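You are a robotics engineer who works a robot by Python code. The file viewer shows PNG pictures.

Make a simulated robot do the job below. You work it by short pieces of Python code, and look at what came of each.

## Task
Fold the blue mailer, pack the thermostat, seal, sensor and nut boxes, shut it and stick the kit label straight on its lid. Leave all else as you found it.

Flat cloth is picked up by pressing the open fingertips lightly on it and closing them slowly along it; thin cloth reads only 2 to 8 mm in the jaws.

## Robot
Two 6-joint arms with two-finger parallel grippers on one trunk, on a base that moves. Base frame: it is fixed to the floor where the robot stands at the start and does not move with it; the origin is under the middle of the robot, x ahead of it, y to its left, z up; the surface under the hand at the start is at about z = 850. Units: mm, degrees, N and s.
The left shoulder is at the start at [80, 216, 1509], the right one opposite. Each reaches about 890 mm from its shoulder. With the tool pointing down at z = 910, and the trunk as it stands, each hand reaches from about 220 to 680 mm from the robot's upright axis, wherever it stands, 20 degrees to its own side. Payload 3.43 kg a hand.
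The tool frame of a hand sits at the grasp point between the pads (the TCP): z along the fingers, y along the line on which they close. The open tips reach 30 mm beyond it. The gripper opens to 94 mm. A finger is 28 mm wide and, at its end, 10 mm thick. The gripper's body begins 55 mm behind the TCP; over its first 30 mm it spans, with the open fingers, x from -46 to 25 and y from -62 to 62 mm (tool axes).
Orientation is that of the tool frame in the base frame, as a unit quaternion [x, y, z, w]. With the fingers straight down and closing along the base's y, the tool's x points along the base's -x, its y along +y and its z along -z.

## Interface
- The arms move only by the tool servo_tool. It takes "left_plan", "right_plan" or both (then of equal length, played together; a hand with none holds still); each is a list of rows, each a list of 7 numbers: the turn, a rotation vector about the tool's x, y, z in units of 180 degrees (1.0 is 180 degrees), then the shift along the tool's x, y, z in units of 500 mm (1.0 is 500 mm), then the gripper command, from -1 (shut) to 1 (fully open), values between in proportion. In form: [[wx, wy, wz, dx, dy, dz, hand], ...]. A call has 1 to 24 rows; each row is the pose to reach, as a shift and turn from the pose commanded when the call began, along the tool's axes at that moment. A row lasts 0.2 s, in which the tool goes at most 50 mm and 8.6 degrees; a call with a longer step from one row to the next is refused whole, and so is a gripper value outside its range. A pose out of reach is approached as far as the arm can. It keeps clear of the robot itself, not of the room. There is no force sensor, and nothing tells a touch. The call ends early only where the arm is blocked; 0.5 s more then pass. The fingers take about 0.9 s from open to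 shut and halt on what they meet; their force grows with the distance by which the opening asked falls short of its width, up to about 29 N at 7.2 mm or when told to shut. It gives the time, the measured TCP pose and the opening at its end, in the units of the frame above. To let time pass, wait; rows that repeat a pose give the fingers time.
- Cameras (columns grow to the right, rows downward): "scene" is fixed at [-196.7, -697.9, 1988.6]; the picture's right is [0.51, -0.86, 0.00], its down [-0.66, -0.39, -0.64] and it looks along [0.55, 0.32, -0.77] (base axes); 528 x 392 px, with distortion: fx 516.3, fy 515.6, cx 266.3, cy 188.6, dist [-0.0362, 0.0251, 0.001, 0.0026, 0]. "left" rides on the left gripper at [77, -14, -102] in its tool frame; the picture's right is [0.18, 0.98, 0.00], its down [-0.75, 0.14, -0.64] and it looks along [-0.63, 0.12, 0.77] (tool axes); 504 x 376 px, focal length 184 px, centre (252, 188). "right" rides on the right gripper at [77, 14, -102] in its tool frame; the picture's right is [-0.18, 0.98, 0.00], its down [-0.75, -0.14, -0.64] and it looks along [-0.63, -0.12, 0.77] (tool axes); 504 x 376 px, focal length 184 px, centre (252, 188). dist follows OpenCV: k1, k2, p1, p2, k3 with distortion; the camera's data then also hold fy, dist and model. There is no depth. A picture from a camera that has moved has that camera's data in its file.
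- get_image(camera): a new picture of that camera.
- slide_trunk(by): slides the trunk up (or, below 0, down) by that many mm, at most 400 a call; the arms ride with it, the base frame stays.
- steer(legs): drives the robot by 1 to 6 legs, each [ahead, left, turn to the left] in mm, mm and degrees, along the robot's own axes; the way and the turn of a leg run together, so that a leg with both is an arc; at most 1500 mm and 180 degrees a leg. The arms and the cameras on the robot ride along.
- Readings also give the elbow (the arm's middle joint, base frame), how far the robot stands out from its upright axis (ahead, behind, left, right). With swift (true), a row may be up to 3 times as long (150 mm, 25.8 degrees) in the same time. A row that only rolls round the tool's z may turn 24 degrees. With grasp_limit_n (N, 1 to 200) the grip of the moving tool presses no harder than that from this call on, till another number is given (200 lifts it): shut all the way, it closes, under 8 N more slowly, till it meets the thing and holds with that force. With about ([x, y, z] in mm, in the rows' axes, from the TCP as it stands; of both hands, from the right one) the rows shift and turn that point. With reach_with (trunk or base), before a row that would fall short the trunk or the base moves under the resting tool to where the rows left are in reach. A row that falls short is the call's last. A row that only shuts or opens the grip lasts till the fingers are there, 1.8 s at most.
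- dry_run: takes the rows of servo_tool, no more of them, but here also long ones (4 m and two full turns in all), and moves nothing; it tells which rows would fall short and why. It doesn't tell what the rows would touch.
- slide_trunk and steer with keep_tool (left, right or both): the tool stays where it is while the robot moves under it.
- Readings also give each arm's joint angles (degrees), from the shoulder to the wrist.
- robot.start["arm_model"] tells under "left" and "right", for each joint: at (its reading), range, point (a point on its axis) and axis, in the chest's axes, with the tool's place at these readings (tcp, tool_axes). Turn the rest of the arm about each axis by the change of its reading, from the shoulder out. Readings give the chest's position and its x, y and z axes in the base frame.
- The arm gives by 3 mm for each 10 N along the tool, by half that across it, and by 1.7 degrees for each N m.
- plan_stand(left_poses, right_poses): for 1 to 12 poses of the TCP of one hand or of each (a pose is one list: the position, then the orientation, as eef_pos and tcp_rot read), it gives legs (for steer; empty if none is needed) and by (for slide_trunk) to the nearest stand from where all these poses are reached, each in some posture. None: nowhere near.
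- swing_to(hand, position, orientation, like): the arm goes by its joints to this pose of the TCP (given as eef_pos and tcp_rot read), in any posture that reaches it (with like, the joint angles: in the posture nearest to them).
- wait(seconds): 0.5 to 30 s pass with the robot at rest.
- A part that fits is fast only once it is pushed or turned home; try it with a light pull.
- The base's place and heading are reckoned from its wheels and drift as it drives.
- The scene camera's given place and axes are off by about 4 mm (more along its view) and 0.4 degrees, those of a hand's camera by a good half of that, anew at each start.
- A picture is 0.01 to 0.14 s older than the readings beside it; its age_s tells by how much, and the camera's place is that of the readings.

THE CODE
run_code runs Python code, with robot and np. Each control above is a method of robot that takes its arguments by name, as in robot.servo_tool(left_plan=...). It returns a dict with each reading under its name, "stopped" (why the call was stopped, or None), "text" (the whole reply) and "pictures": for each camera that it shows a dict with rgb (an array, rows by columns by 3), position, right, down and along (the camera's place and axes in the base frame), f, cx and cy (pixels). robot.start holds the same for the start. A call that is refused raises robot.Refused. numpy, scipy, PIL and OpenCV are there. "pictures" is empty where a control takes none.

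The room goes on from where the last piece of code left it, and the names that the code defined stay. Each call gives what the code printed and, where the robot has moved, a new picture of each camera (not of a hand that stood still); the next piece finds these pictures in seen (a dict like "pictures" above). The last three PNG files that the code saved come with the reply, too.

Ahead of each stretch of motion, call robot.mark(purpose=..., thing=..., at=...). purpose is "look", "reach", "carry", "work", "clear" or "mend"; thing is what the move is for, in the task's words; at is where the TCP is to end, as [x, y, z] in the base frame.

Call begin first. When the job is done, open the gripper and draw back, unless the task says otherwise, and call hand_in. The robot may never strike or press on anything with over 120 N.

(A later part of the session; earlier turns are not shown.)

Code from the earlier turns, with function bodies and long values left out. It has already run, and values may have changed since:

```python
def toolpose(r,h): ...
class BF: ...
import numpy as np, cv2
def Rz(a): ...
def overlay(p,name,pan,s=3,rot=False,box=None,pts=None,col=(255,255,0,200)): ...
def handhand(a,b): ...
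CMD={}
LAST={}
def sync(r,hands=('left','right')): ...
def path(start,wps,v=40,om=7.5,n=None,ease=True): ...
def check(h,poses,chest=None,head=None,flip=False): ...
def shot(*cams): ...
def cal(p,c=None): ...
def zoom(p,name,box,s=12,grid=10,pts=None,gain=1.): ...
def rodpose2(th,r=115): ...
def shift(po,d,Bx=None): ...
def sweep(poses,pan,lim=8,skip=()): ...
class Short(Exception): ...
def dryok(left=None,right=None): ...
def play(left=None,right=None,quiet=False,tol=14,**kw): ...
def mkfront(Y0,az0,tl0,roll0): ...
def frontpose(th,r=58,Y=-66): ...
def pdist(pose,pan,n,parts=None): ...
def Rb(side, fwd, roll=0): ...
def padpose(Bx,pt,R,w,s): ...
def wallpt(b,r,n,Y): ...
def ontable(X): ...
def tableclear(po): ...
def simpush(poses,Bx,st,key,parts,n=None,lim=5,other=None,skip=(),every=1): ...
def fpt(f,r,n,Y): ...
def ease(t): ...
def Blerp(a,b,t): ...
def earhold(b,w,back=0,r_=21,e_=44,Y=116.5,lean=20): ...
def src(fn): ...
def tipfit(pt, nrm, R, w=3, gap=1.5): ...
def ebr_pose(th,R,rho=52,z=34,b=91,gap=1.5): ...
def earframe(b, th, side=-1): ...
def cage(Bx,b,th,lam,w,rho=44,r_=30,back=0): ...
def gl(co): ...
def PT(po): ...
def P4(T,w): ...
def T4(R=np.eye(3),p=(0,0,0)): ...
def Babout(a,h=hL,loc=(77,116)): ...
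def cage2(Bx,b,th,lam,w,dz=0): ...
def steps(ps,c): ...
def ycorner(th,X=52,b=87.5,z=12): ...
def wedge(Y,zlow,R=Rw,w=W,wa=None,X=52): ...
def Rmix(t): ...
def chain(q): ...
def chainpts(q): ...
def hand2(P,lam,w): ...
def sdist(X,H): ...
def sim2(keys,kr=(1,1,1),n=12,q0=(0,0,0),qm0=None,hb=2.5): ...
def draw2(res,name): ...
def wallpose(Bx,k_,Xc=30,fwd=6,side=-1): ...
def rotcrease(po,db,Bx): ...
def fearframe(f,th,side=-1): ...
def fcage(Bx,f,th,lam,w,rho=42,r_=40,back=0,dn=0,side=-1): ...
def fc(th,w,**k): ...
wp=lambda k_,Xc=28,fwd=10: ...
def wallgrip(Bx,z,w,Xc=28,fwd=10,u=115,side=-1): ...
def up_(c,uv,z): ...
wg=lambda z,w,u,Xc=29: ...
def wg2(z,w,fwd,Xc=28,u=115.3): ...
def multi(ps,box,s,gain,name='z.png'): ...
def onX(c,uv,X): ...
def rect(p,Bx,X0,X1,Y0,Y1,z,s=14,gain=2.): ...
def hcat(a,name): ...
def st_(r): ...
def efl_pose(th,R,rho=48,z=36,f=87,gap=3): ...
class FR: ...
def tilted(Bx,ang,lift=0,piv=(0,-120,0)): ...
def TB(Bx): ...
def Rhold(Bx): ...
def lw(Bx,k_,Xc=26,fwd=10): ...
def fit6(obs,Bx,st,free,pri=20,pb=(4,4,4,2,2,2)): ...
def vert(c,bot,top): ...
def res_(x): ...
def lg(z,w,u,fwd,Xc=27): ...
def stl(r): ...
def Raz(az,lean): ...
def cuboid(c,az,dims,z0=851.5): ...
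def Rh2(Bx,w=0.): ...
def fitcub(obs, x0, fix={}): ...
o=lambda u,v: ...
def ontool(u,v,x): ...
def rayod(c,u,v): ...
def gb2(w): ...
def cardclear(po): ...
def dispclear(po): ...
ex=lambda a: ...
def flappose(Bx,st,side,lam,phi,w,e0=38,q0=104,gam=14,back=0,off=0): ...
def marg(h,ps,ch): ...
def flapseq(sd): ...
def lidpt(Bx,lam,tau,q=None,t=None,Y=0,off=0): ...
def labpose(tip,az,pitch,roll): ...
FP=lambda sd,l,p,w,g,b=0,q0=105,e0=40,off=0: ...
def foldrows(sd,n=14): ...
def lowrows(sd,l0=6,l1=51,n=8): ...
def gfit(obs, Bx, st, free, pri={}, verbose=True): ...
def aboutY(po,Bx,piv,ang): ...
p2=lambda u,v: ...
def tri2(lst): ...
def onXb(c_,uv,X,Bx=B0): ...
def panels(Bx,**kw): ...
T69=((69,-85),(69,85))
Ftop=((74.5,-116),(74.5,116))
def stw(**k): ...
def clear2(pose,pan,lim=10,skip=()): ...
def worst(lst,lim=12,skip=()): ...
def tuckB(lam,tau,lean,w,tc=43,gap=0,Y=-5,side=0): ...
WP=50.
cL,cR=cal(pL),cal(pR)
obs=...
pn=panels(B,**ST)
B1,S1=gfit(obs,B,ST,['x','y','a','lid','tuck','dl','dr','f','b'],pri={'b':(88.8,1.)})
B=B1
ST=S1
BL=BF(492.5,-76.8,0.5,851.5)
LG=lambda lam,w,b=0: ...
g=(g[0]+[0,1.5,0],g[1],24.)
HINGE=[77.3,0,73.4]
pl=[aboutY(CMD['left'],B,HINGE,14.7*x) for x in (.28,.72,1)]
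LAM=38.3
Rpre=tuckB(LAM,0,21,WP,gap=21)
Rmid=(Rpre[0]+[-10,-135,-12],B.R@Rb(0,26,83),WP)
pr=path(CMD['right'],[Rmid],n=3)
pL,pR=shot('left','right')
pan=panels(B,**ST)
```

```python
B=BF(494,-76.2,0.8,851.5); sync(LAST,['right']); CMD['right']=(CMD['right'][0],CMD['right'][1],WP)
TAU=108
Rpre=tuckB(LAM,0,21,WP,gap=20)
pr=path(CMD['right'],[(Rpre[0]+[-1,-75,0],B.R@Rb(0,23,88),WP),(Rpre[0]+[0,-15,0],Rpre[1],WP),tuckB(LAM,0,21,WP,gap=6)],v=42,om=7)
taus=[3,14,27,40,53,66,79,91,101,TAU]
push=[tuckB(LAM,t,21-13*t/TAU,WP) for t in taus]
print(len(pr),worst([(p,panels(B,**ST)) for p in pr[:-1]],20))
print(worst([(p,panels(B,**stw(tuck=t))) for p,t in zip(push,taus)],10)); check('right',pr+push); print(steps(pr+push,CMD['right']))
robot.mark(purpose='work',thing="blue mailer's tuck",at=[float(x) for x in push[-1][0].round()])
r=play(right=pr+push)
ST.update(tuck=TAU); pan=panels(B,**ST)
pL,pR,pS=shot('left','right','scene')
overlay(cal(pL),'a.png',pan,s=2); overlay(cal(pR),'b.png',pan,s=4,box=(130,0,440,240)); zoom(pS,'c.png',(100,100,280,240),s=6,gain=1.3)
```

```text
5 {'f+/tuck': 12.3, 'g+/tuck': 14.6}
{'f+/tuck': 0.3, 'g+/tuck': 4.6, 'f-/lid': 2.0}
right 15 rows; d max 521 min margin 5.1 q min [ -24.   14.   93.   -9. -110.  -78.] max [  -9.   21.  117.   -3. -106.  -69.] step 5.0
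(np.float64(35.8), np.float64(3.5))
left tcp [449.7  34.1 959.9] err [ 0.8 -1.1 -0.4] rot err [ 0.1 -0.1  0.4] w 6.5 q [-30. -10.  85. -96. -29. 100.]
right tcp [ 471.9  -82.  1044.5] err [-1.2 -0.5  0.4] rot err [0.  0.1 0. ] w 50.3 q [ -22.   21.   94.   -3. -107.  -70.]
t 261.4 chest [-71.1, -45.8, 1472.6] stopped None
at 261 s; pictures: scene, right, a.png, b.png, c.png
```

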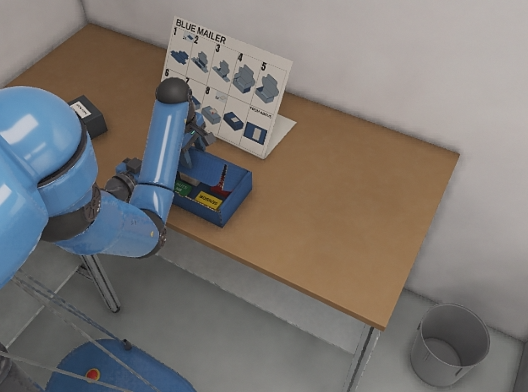

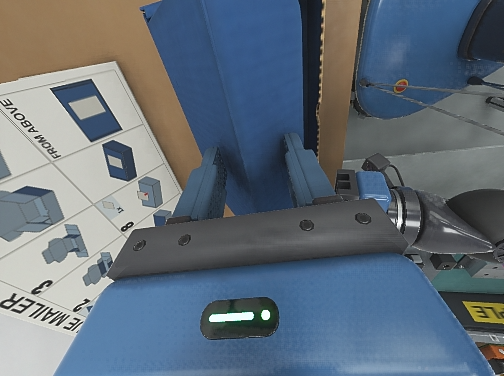

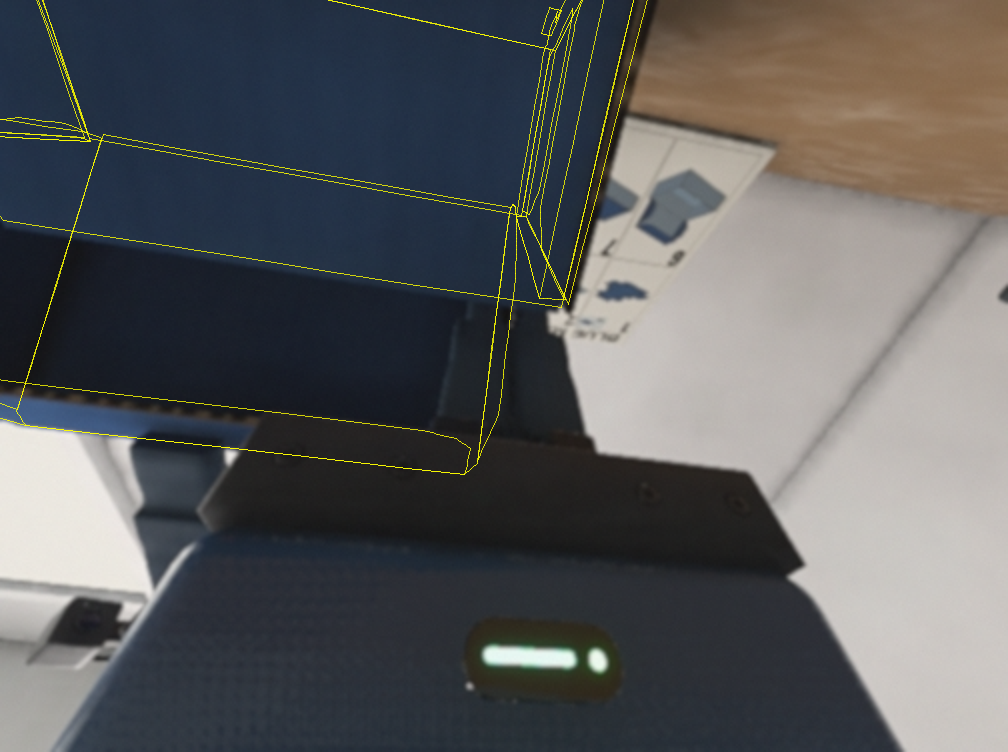

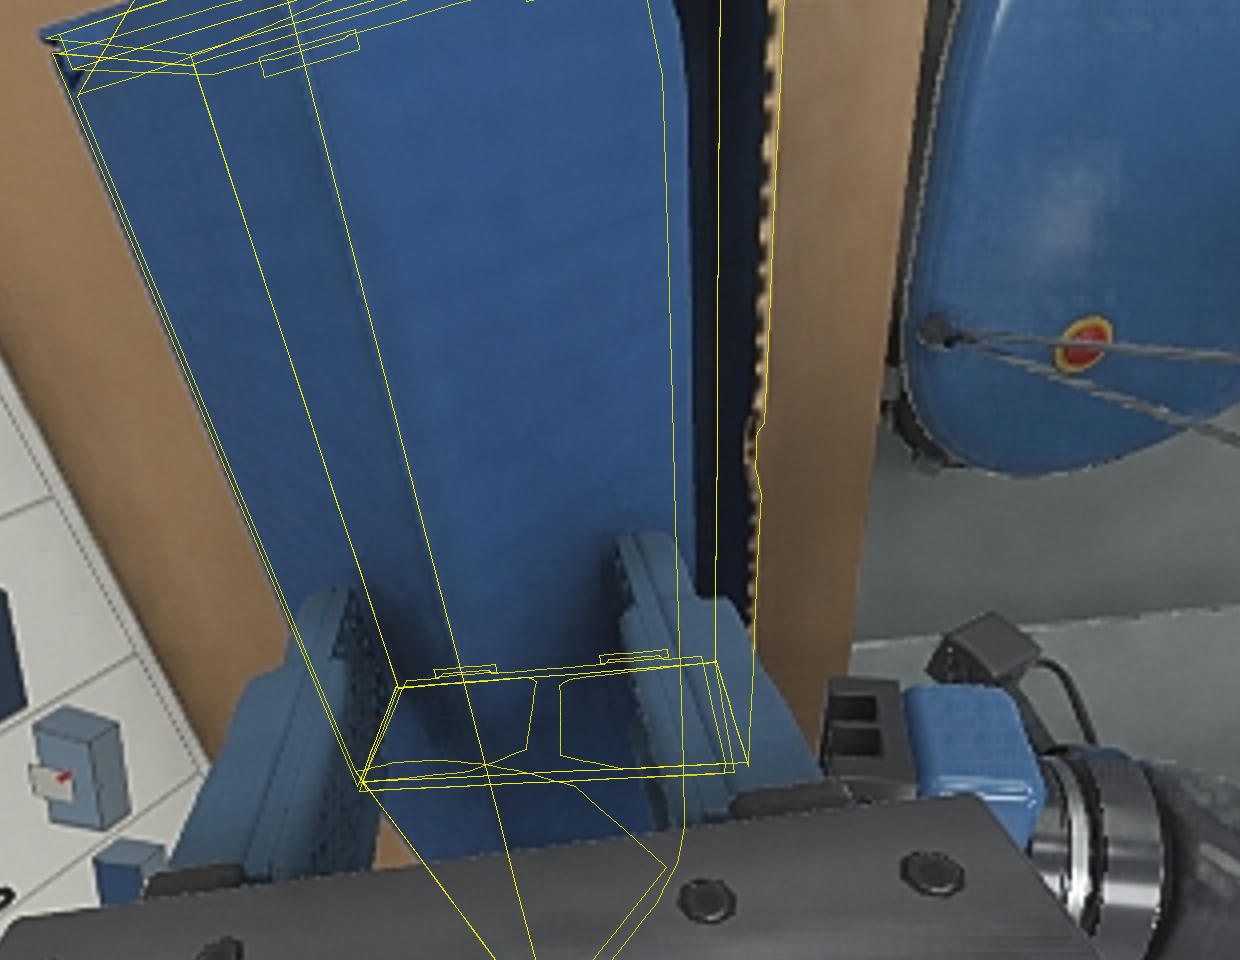

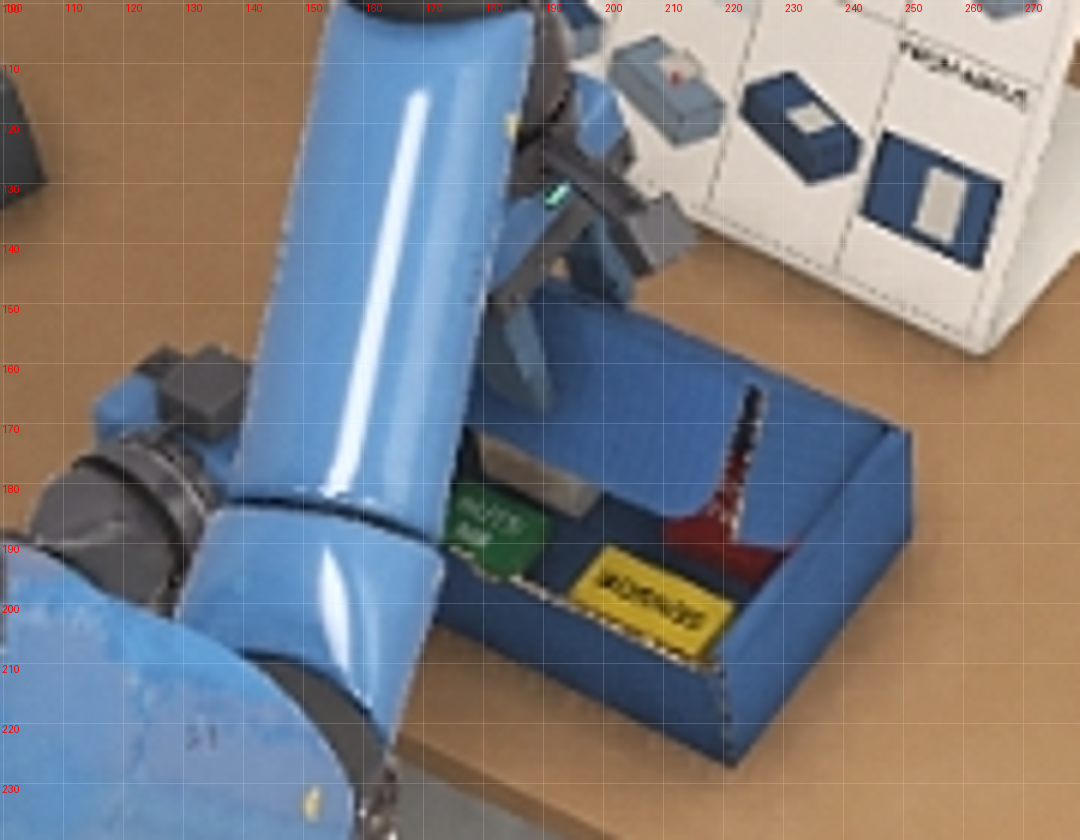

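```python
cL,cR=cal(pL),cal(pR)
p4=lambda u,v:(130+u/4-.5,v/4-.5)
T69o=((69,-85,-1.5),(69,85,-1.5)); Tcr=((0,-100,0),(0,100,0))
obs=[(cR,'tuck',T69o,p4(688,150)),(cR,'tuck',T69o,p4(695,560)),(cL,'tuck',T69,p2(0,394)),(cL,'tuck',T69,p2(240,418)),
 (cR,'f',Ftop,p4(771,100)),(cR,'f',Ftop,p4(751,590)),(cL,'f',Ftop,p2(60,235)),(cL,'f',Ftop,p2(440,294)),
 (cR,'lid',((0,-100,-1.5),(0,100,-1.5)),p4(76,105)),(cR,'lid',((0,-100,-1.5),(0,100,-1.5)),p4(283,610)),(cR,'sr',(75,77,-1.5),p4(38,35)),
 (cR,'tuck',Tcr,p4(305,70)),(cR,'tuck',Tcr,p4(430,560))]
B1,S1=gfit(obs,B,ST,['x','y','a','lid','tuck','f','b'],pri={'b':(90,1.),'y':(-76.2,2),'lid':(38.3,1.5)})
pn=panels(B1,**S1); po=(*toolpose(LAST,'right'),50.3)
print(clear2(po,pn,10))
def tipgap(Bx,st):
    pn=panels(Bx,**st); H=pn['lid'][1][:3,3]; tip=(pn['tuck'][1]@[69,0,-1.5,1])[:3]; w=(pn['f'][1]@[74.5,0,1.5,1])[:3]
    return round(np.linalg.norm(w-H)-np.linalg.norm(tip-H),1)
print([(t,tipgap(B1,{**S1,'tuck':t})) for t in (S1['tuck'],106,109,112)])
for nme,y in (('tuck',25.15),('lid',-25.15)):
    print(nme,(np.linalg.inv(pn[nme][1])@np.r_[po[0]+po[1]@[0,y,30],1])[:3].round(1))
```

```text
{'x': 493.8, 'y': -76.5, 'a': 1.4, 'lid': 38.1, 'tuck': 105.4, 'f': 86.2, 'b': 90.2} res [-0.1  0.5  1.2 -0.6 -0.7 -1.6 -1.6 -1.7 -0.8  0.7  0.6 -0.2 -0.8  0.6  0.2 -0.1 -0.1]
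{'f-/lid': 1.5, 'f+/tuck': 0.1}
[(105.37151731272137, np.float64(6.4)), (106, np.float64(7.1)), (109, np.float64(10.7)), (112, np.float64(14.3))]
tuck [41.5 -4.7 -1. ]
lid [116.5  -5.3  -3.1]
at 261 s; pictures: none, as the robot has not moved
```

```python
B=B1; ST=S1
sync(LAST); CMD['left']=(CMD['left'][0],CMD['left'][1],0.); CMD['right']=(CMD['right'][0],CMD['right'][1],WP)
WP=44.5
r=play(right=[(CMD['right'][0]+[0.4,0,0],CMD['right'][1],WP)],quiet=True)
robot.mark(purpose='clear',thing="blue mailer's left dust flap",at=[375,90,985])
r=play(left=[(CMD['left'][0],CMD['left'][1],24.)])
pL,pR=shot('left','right')
ST.update(tuck=109); pan=panels(B,**ST)
overlay(cal(pL),'a.png',pan,s=2); overlay(cal(pR),'b.png',pan,s=4,box=(130,0,440,240))
```

```text
left tcp [448.2  35.1 963.6] err [-1.5  1.   3.7] rot err [0.  0.2 0.2] w 24.3 q [-30. -10.  86. -95. -29. 100.]
right tcp [ 472.8  -82.3 1045.4] err [ 0.5 -0.3  0.9] rot err [ 0.1 -0.1  0.1] w 44.9 q [ -22.   21.   93.   -3. -107.  -70.]
t 262.8 chest [-72.5, -44.4, 1472.3] stopped None
at 263 s; pictures: scene, right, left, a.png, b.png
```

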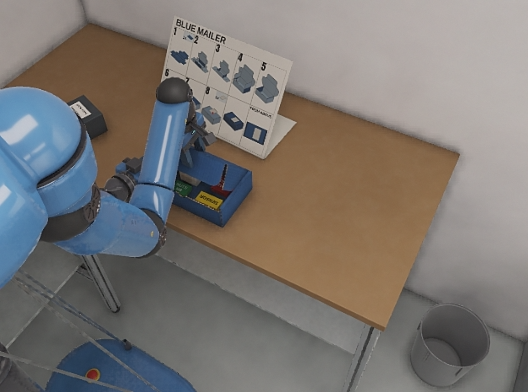

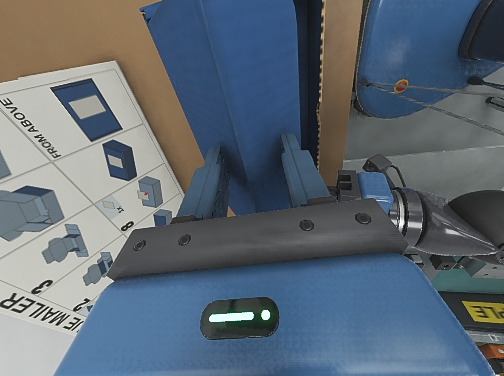

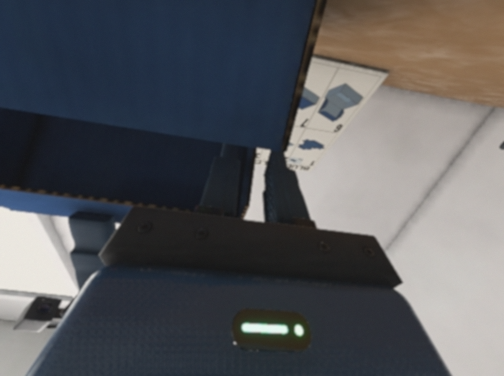

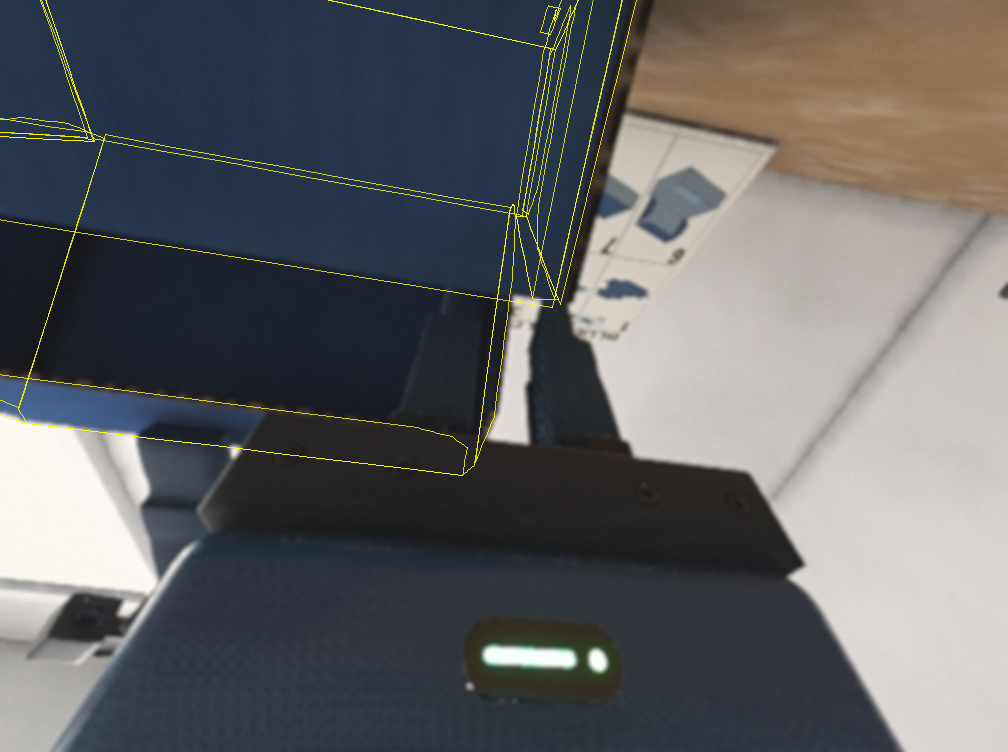

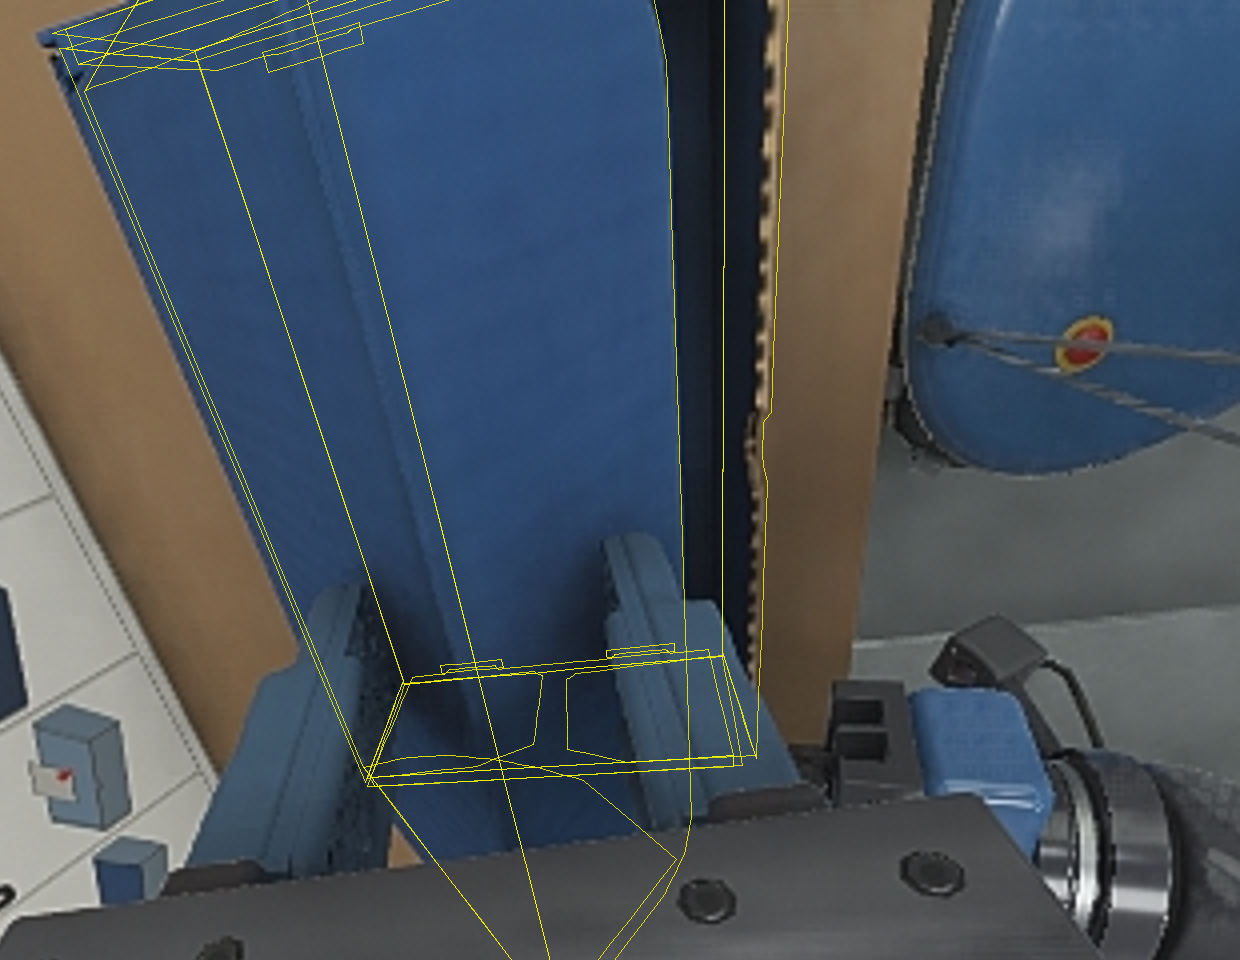

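```python
sync(LAST); CMD['left']=(CMD['left'][0],CMD['left'][1],24.); CMD['right']=(CMD['right'][0],CMD['right'][1],WP)
B=BF(494.5,-76.5,1.2,851.5); ST.update(lid=37.7,tuck=108)
L0=CMD['left']; R0=CMD['right']
LABEND=np.array([415,427,922.]); AZL=-17.2
dirL=Rz(AZL)@[1,0,0]
Lview=labpose(LABEND-dirL*45+[0,0,38],AZL,24,-90); Lview=(Lview[0],Lview[1],36.)
wps=[(L0[0]-L0[1][:,2]*40+[0,2,2],L0[1],24.),(L0[0]+[-75,45,25],labpose([0,0,0],0,16,-12)[1],28.),(np.array([355,260,1000.]),labpose([0,0,0],-8,24,-55)[1],32.),Lview]
pl=path(L0,wps,v=42,om=8)
lamr=[0,0,2.5,8,14,19,21.3]
pr=[aboutY(R0,B,HINGE,a) for a in lamr]
lamr+= [lamr[-1]]*(len(pl)-len(lamr)); pr+=[pr[-1]]*(len(pl)-len(pr))
print(len(pl),worst([(p,panels(B,**stw(lid=37.7+a))) for p,a in zip(pl,lamr)],15),min(tableclear(p) for p in pl),min(dispclear(p) for p in pl))
print(min(handhand(a,b) for a,b in zip(pl,pr)))
Q=check('left',pl); print(Q.round()); check('right',pr+[aboutY(R0,B,HINGE,30)])
dryok(left=pl,right=pr)
```

```text
15 {'f-/tuck': 7.8, 'g-/tuck': 6.9, 'f+/dl': 13.1, 'f-/dl': 7.9, 'g-/dl': 12.0} 83.4 (36.6, 'f-')
(71.6, 'body/g+')
left 15 rows; d max 557 min margin -7.7 q min [ -33.  -29.   84.  -93.  -80. -180.] max [ 63.   3. 113.  66. -11.  98.] step 69.0
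[[ -32.  -13.   90.  -93.  -31.   98.]
 [ -33.  -18.   97.  -85.  -31.   87.]
 [ -29.  -24.  106.  -72.  -29.   67.]
 [ -20.  -27.  108.  -62.  -19.   48.]
 [  -9.  -28.  110.  -28.  -11.    4.]
 [   2.  -29.  112.   31.  -14.  -65.]
 [  14.  -29.  113.   51.  -24.  -95.]
 [  24.  -27.  113.   57.  -35. -110.]
 [  32.  -25.  113.   58.  -45. -120.]
 [  41.  -22.  110.   61.  -54. -133.]
 [  49.  -17.  106.   64.  -62. -145.]
 [  54.  -12.  100.   65.  -69. -155.]
 [  59.   -6.   94.   66.  -75. -165.]
 [  62.   -0.   87.   66.  -79. -175.]
 [  63.    3.   84.   66.  -80. -180.]]
right 16 rows; d max 520 min margin 7.6 q min [ -30.   -3.   94.  -19. -107.  -70.] max [-21.  21. 106.  -3. -69. -59.] step 13.0
at 263 s; pictures: scene
```

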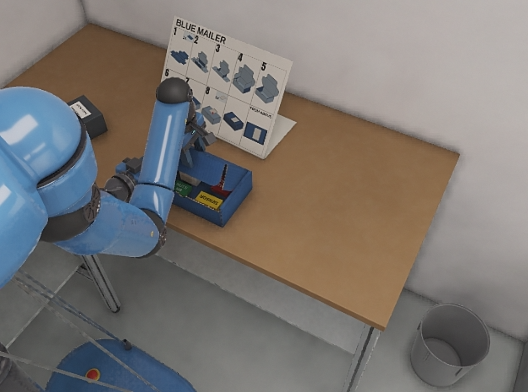

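```python
wps=[(L0[0]-L0[1][:,2]*42+[0,3,2],L0[1],24.),(L0[0]+[-80,45,22],labpose([0,0,0],-3,14,-8)[1],28.),(np.array([345,135,992.]),labpose([0,0,0],-6,16,-20)[1],32.)]
pl=path(L0,wps,n=7)
lamr=[0,0,2,7.5,13.5,18.7,21.3]
pr=[aboutY(R0,B,HINGE,a) for a in lamr]
w_=worst([(p,panels(B,**stw(lid=37.7+a))) for p,a in zip(pl[1:],lamr[1:])],25); print(w_,steps(pl,L0)); print(check('left',pl).round())
robot.mark(purpose='work',thing="blue mailer's lid",at=[float(x) for x in pr[-1][0].round()])
r=play(left=pl,right=pr)
ST.update(lid=59); pan=panels(B,**ST)
pL,pR,pS=shot('left','right','scene')
overlay(cal(pL),'a.png',pan,s=3); overlay(cal(pR),'b.png',pan,s=4,box=(130,0,440,240)); zoom(pS,'c.png',(120,120,280,240),s=6,gain=1.3)
```

```text
{'f-/tuck': 8.0, 'g-/tuck': 24.8, 'f+/dl': 17.1, 'f-/dl': 6.7, 'f-/tl': 24.8, 'f-/il': 24.8} (np.float64(28.6), np.float64(5.4))
left 7 rows; d max 539 min margin 34.1 q min [-34. -32.  89. -93. -32. -14.] max [ -7. -12. 111.  -6.  -5.  98.] step 45.0
[[-31. -12.  89. -93. -30.  98.]
 [-34. -16.  93. -91. -32.  96.]
 [-31. -21. 100. -86. -28.  87.]
 [-27. -26. 105. -79. -23.  76.]
 [-20. -28. 108. -73. -15.  64.]
 [-11. -31. 110. -48.  -7.  31.]
 [ -7. -32. 111.  -6.  -5. -14.]]
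Traceback (most recent call last):
  File "code211", line 7, in <module>
    r=play(left=pl,right=pr)
  File "code39", line 13, in play
    if not okk: raise Short('dry run: '+t)
                ^^^^^^^^^^^^^^^^^^^^^^^^^^
Short: dry run: left hand would fall short: row 7 (row 7: the arm can't take that pose from this posture; short by 7.0 mm and 2.0 degrees; another posture of the arm reaches the last pose; with reach_with the robot looks for a place from which the rows are in reach)
at 263 s; pictures: scene
```

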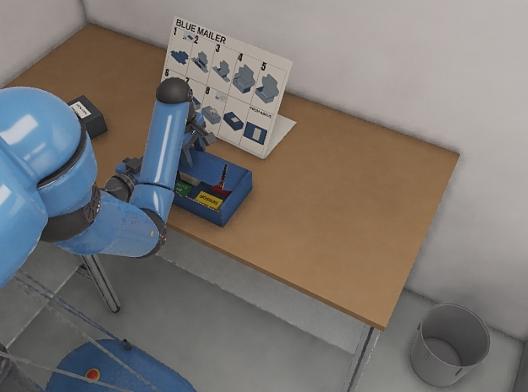

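```python
wps=[(L0[0]-L0[1][:,2]*42+[0,3,2],L0[1],24.),(L0[0]+[-75,38,22],labpose([0,0,0],-3,16,-8)[1],28.),(np.array([358,108,996.]),labpose([0,0,0],-6,21,-16)[1],32.)]
pl=path(L0,wps,n=7)
w_=worst([(p,panels(B,**stw(lid=37.7+a))) for p,a in zip(pl[1:],lamr[1:])],25); print(w_,steps(pl,L0)); print(check('left',pl).round())
r=play(left=pl,right=pr)
ST.update(lid=59); pan=panels(B,**ST)
pL,pR,pS=shot('left','right','scene')
overlay(cal(pL),'a.png',pan,s=3); overlay(cal(pR),'b.png',pan,s=4,box=(130,0,440,240)); zoom(pS,'c.png',(120,120,280,240),s=6,gain=1.3)
```

```text
{'f-/tuck': 7.7, 'g-/tuck': 20.4, 'f+/dl': 14.9, 'f-/dl': 6.2, 'f-/tl': 24.3, 'f-/il': 24.3} (np.float64(25.3), np.float64(4.7))
left 7 rows; d max 540 min margin 33.6 q min [-34. -29.  88. -93. -32.  16.] max [-16. -12. 113. -29. -18.  98.] step 25.0
[[-31. -12.  88. -93. -30.  98.]
 [-34. -15.  92. -92. -32.  97.]
 [-32. -19.  99. -84. -29.  86.]
 [-29. -24. 104. -73. -26.  72.]
 [-24. -26. 108. -60. -21.  54.]
 [-18. -28. 112. -40. -18.  29.]
 [-16. -29. 113. -29. -18.  16.]]
left tcp [358.2 108.  993.3] err [ 0.2  0.  -2.7] rot err [-0.3 -0.2 -0.7] w 31.4 q [-15. -29. 113. -26. -16.  12.]
right tcp [435.5 -82.8 999.8] err [-0.3  0.3 -1.4] rot err [-0.3 -0.2  0.2] w 44.9 q [-28.   3. 105. -13. -82. -64.]
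t 264.8 chest [-72.4, -44.5, 1472.3] stopped None
at 265 s; pictures: scene, right, left, a.png, b.png, c.png
```

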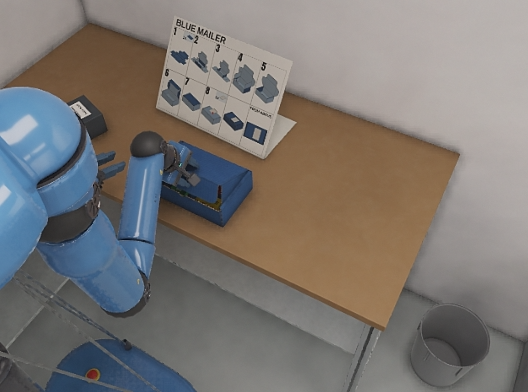

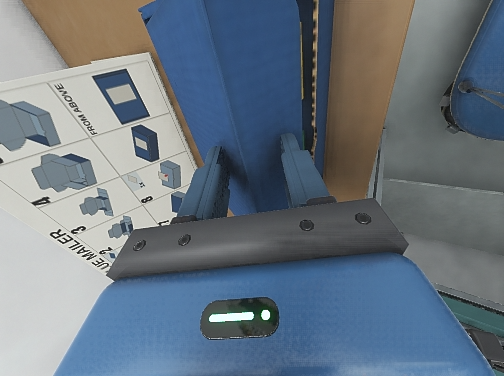

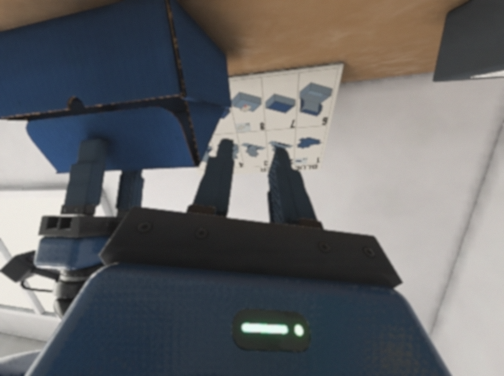

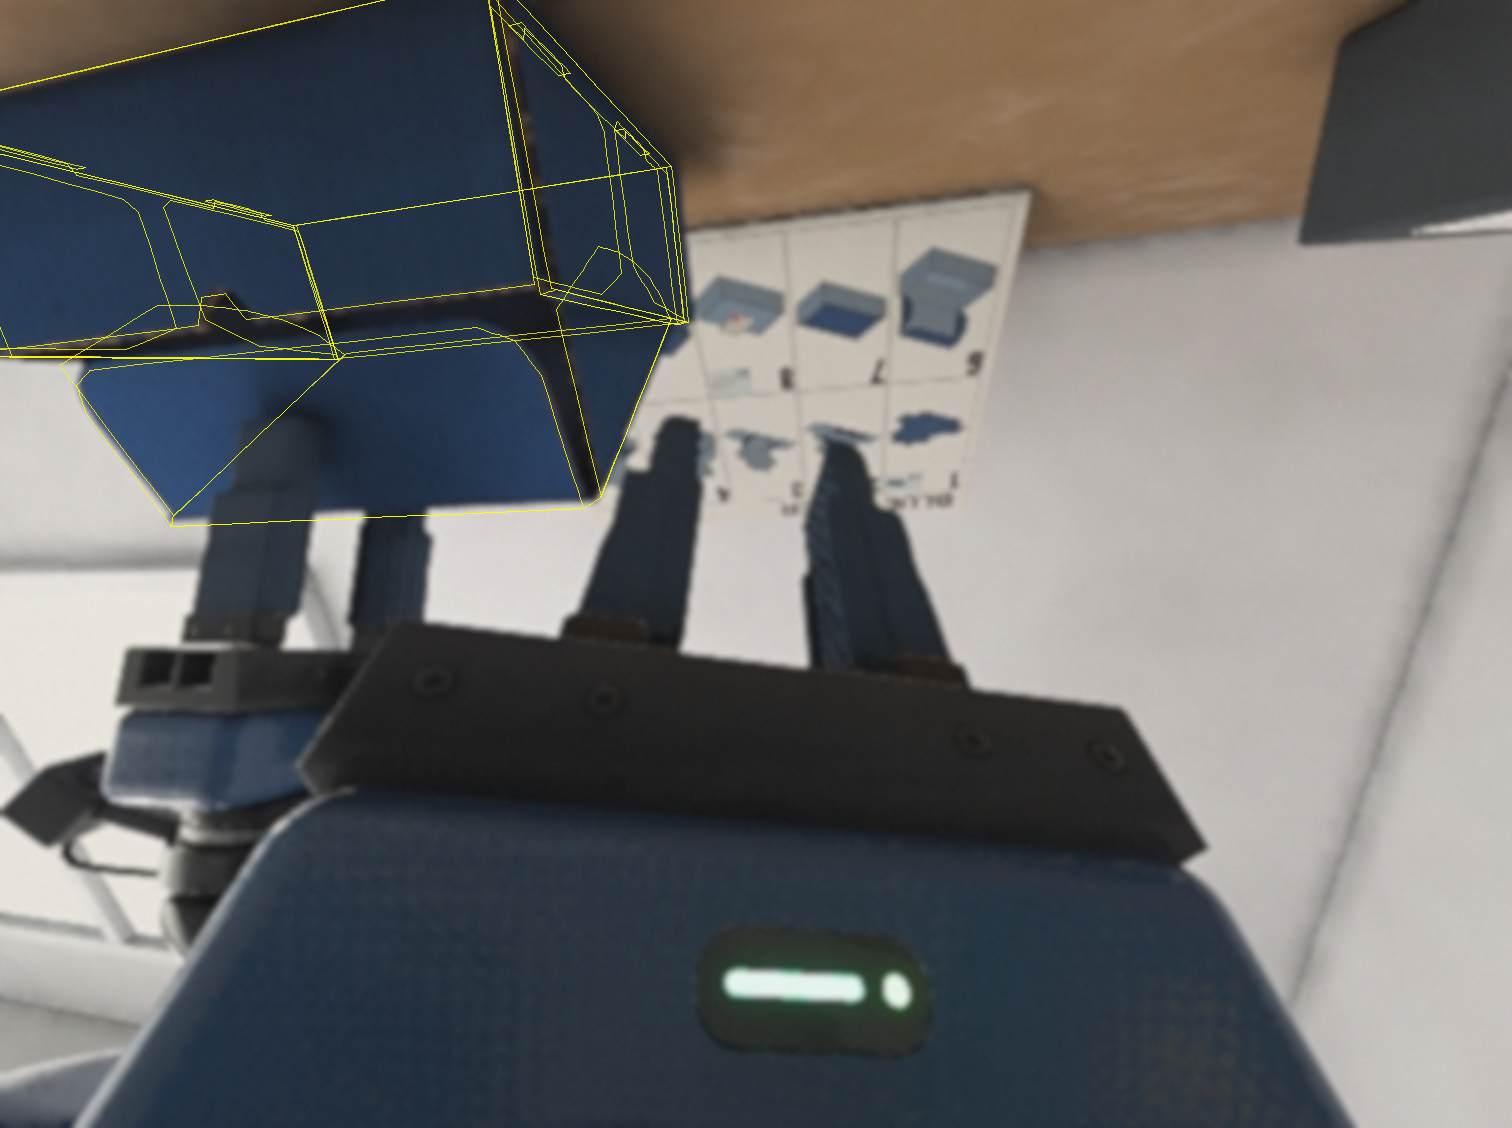

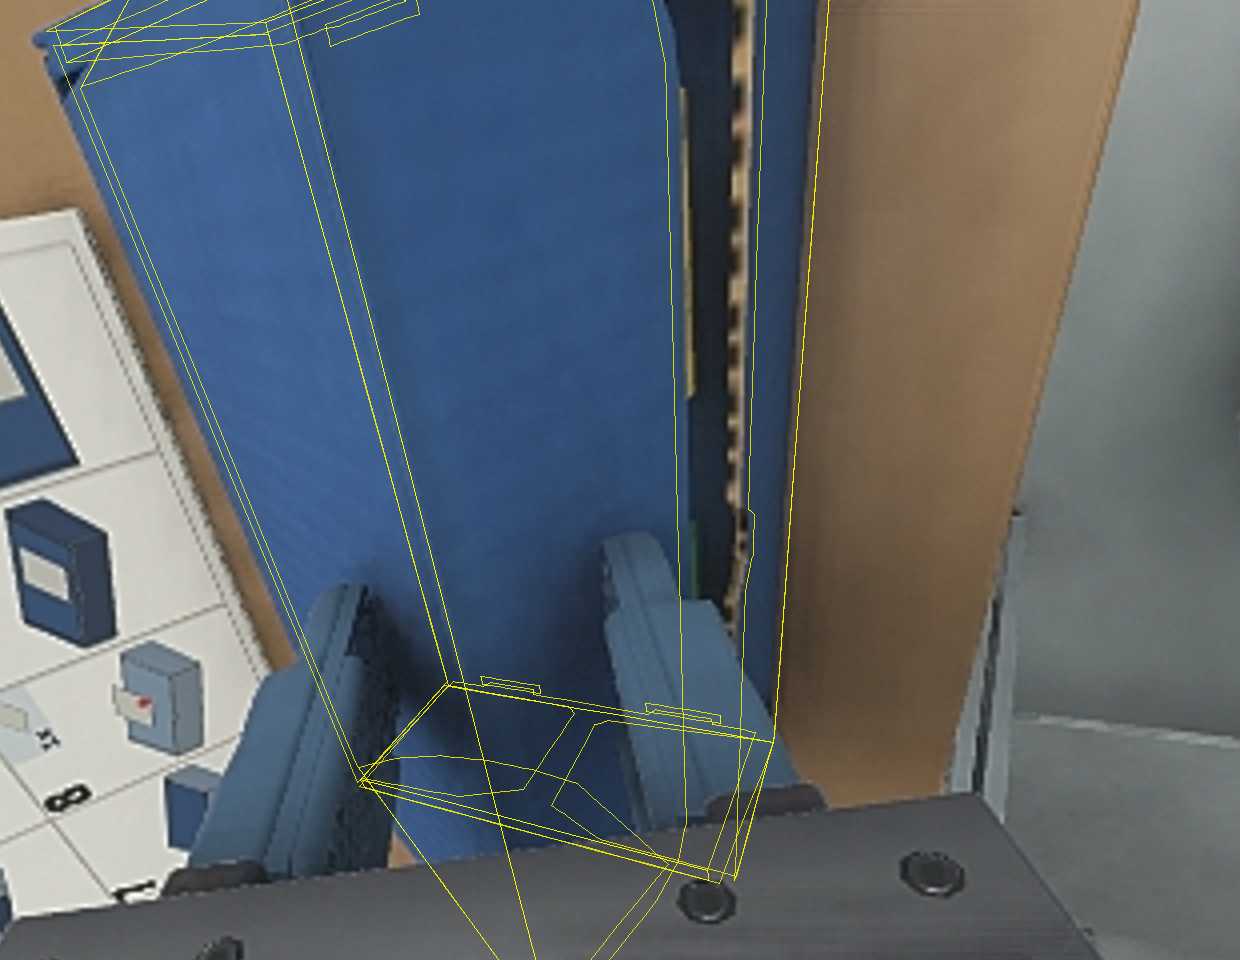

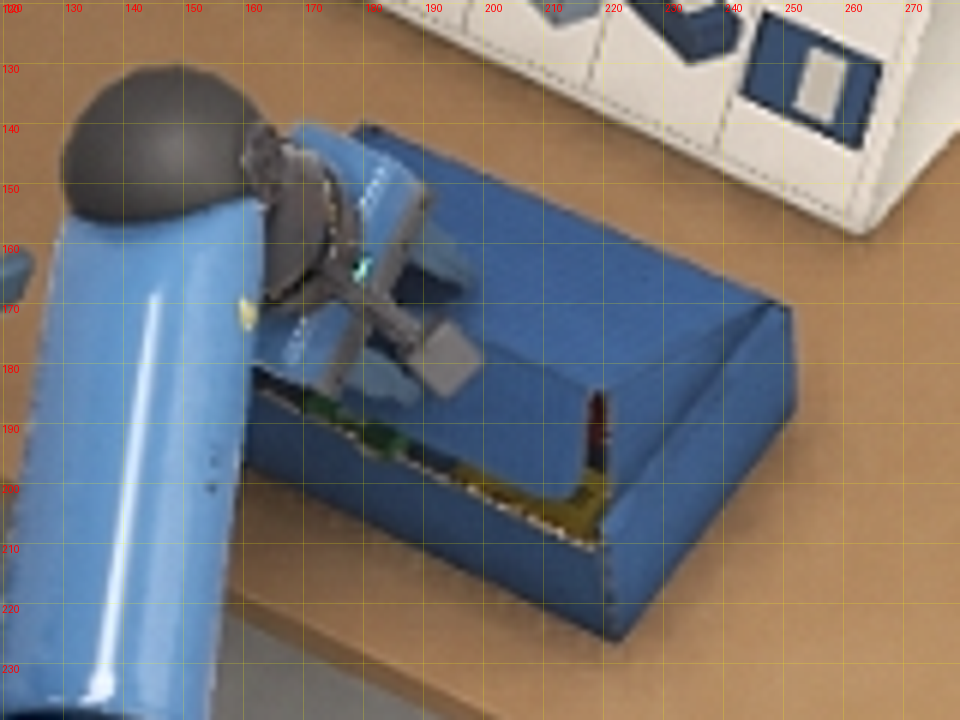

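```python
sync(LAST); CMD['right']=(CMD['right'][0],CMD['right'][1],WP); CMD['left']=(CMD['left'][0],CMD['left'][1],32.)
B=BF(496,-76.5,1.2,851.5); ST.update(lid=59.5,tuck=107.5)
R0=CMD['right']; Aof=lambda po: po[0]+po[1]@[0,-po[2]/2-1.2,29]
ins=[aboutY(R0,B,HINGE,a) for a in (3.5,8)]
A1=Aof(ins[-1]); print('A',B.b(A1).round(1),'lean',np.degrees(np.arcsin((B.R.T@ins[-1][1][:,2])[0])).round(1))
def byA(Apos,lean,w):
    R_=B.R@Rb(0,lean,90); return (Apos-R_@[0,-w/2-1.2,29],R_,float(w))
def Aat(d): return aboutY((A1,np.eye(3),0),B,HINGE,d)[0]
rock=[byA(Aat(d),le,WP) for d,le in ((0.7,31),(1.5,23.5),(2.5,16),(3.5,10))]
lam1=59.5+8
lst=[(p,panels(B,**stw(lid=59.5+a))) for p,a in zip(ins,(3.5,8))]+[(p,panels(B,**stw(lid=lam1+d,tuck=t))) for p,d,t in zip(rock,(.7,1.5,2.5,3.5),(103,99,98,97))]
for p,pn in lst: print(clear2(p,pn,12))
check('right',ins+rock); print(steps(ins+rock,R0))
r=play(right=ins+rock)
ST.update(lid=lam1+3.5,tuck=97); pan=panels(B,**ST)
pL,pR,pS=shot('left','right','scene')
overlay(cal(pL),'a.png',pan,s=5,box=(0,0,260,220)); overlay(cal(pR),'b.png',pan,s=4,box=(100,0,410,240))
```

```text
A [-33.5  -5.1 119.6] lean 37.4
{'f-/lid': -1.7, 'g-/lid': 11.1, 'f+/tuck': 0.5}
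{'f+/f': 9.1, 'f-/lid': -1.7, 'g-/lid': 11.0, 'f+/tuck': 0.5}
{'f+/f': 11.7, 'f-/lid': -1.7, 'f+/tuck': 1.3}
{'f-/lid': -1.8, 'f+/tuck': 3.0}
{'f-/lid': -1.8, 'f+/tuck': 6.4}
{'f-/lid': -1.9, 'f+/tuck': 8.3}
right 6 rows; d max 510 min margin 15.9 q min [-30.  -2.  96. -19. -99. -68.] max [-24.  12. 106.  -4. -70. -59.] step 8.0
(np.float64(12.3), np.float64(7.5))
left tcp [359.1 108.2 993.1] err [ 0.9  0.2 -0.2] rot err [0.  0.1 0.2] w 31.4 q [-15. -29. 113. -26. -16.  12.]
right tcp [433.1 -84.1 988.1] err [ 1.2 -1.2 -0.6] rot err [-0.   0.3  0. ] w 44.2 q [-24.  12.  96.  -4. -99. -68.]
t 266.3 chest [-71.1, -45.6, 1472.5] stopped None
at 266 s; pictures: scene, right, a.png, b.png
```

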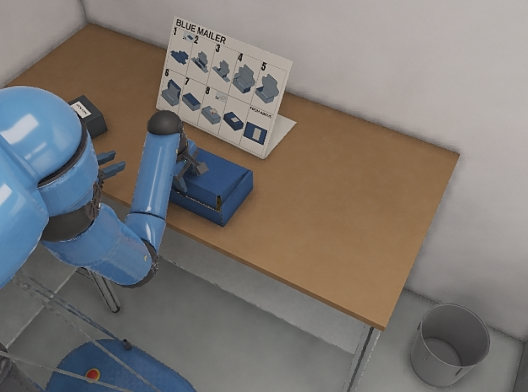

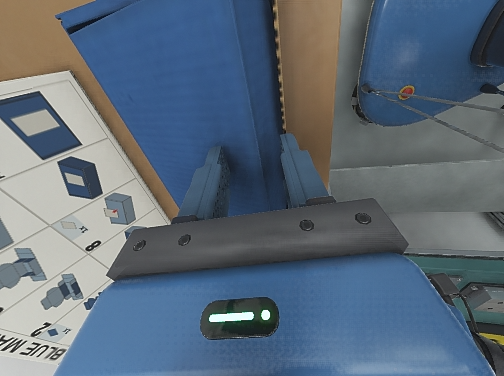

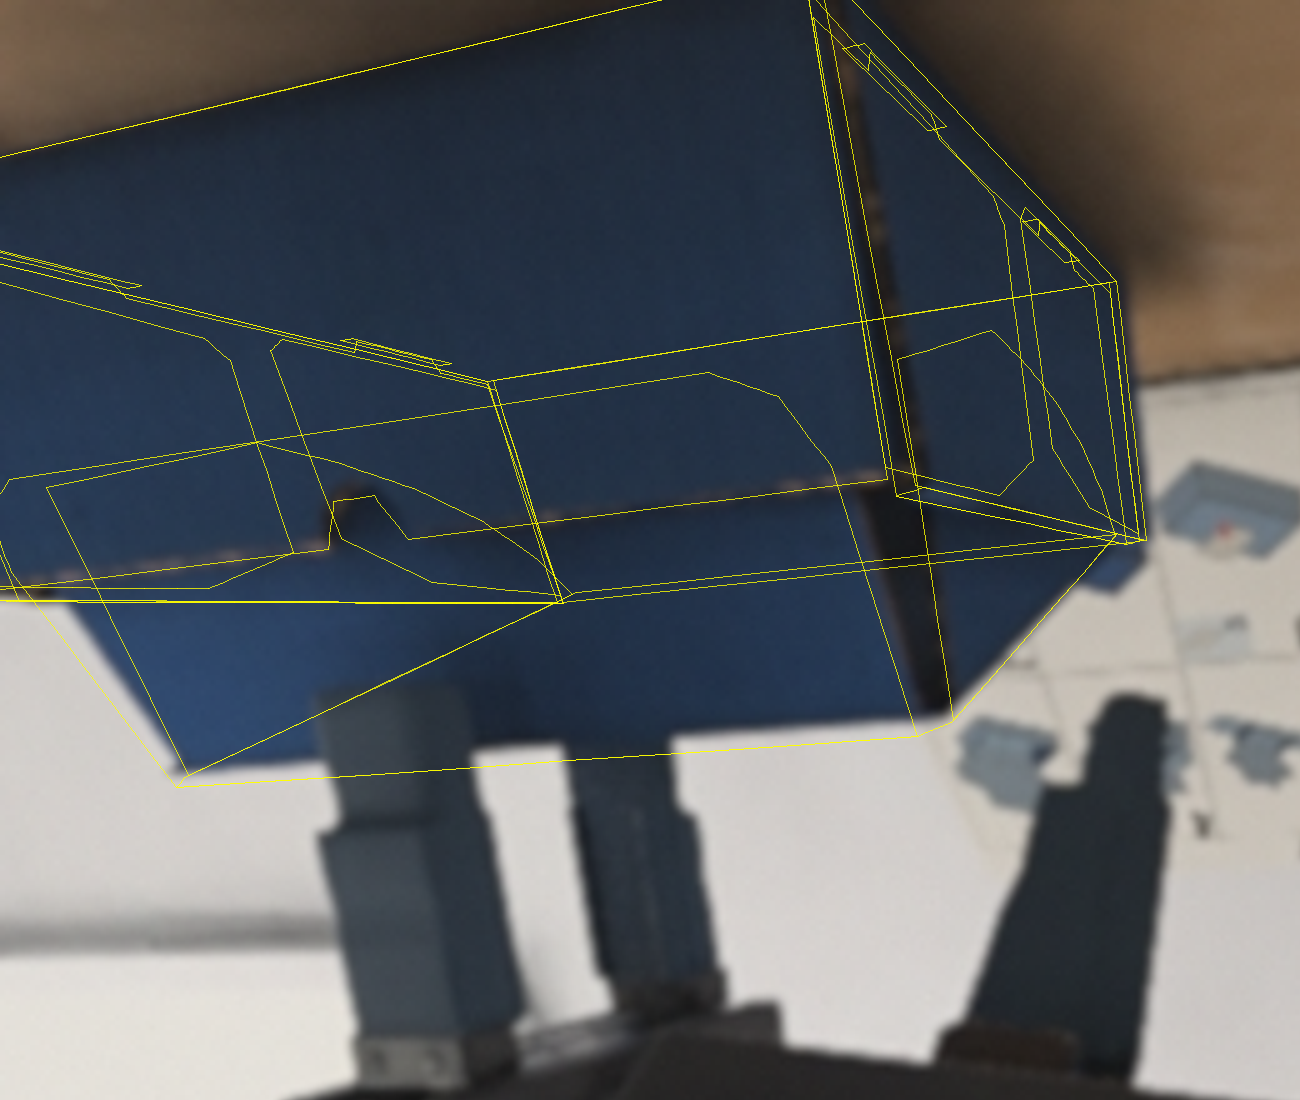

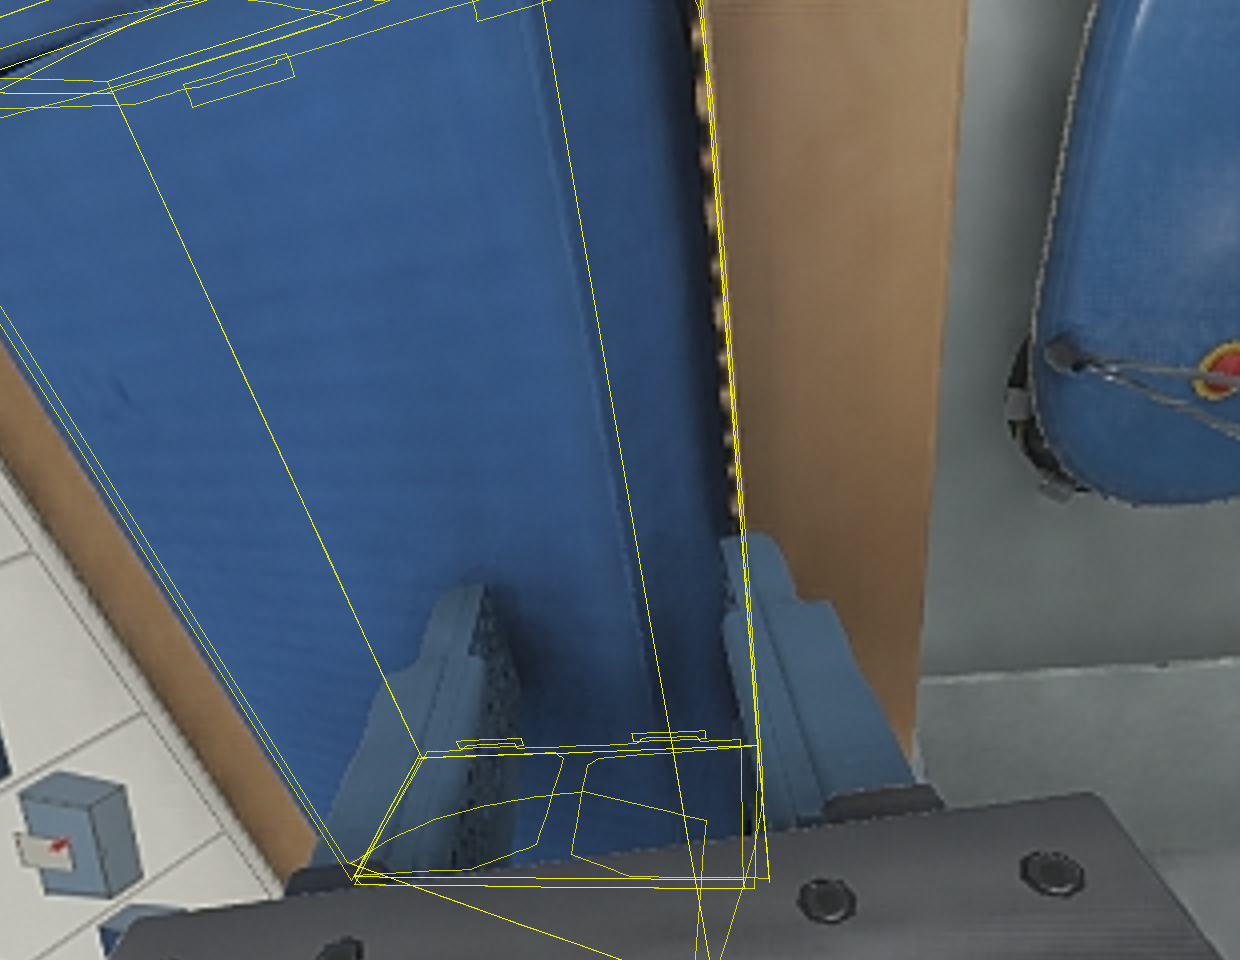

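```python
sync(LAST,['right']); CMD['right']=(CMD['right'][0],CMD['right'][1],WP)
A1=Aof(CMD['right']); a_=B.b(A1); print(a_.round(1))
rad=np.hypot(a_[0]-HINGE[0],a_[2]-HINGE[2]); ang0=np.degrees(np.arctan2(a_[2]-HINGE[2],HINGE[0]-a_[0])); dtot=ang0-np.degrees(np.arcsin((73.8-HINGE[2])/rad)); print(rad,ang0,dtot)
pr=[byA(Aat(dtot*x),le,w) for x,le,w in ((.15,9,49),(.42,8,53.5),(.68,6.5,58),(.88,5.5,58),(1,5,58))]
print([B.b(Aof(p)).round(1) for p in pr],clear2(pr[-1],panels(B,**stw(lid=90,tuck=90)),15)); check('right',pr)
r=play(right=pr)
ST.update(lid=90,tuck=90,dl=89,dr=89); pan=panels(B,**ST)
pL,pR,pS=shot('left','right','scene')
print('A',B.b(Aof((*toolpose(LAST,'right'),58.))).round(1))
overlay(cal(pL),'a.png',pan,s=5,box=(0,0,260,220)); overlay(cal(pR),'b.png',pan,s=4,box=(50,0,360,240)); zoom(pS,'c.png',(120,120,280,240),s=6,gain=1.3)
```

```text
[-35.1  -6.3 111.9]
118.79074317607098 18.933276119059858 18.740345638935814
[array([-36.8,  -6.3, 106.4]), array([-39.3,  -6.3,  96.2]), array([-40.8,  -6.3,  86.2]), array([-41.4,  -6.3,  78.5]), array([-41.5,  -6.3,  73.8])] {'f-/lid': -1.6}
right 5 rows; d max 535 min margin 16.0 q min [-24.  11.  90.  -4. -99. -68.] max [-23.  12.  96.  -2. -97. -67.] step 2.0
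left tcp [358.6 108.1 993.4] err [0.4 0.1 0.1] rot err [0.  0.1 0.2] w 31.4 q [-15. -29. 113. -26. -16.  12.]
right tcp [422.  -84.3 950.4] err [-0.   0.  -1.2] rot err [ 0.1 -0.5 -0.1] w 57.6 q [-24.  12.  90.  -2. -97. -67.]
t 267.6 chest [-71.2, -44.5, 1473.4] stopped None
A [-41.3  -6.3  72.9]
at 268 s; pictures: scene, right, a.png, b.png, c.png
```

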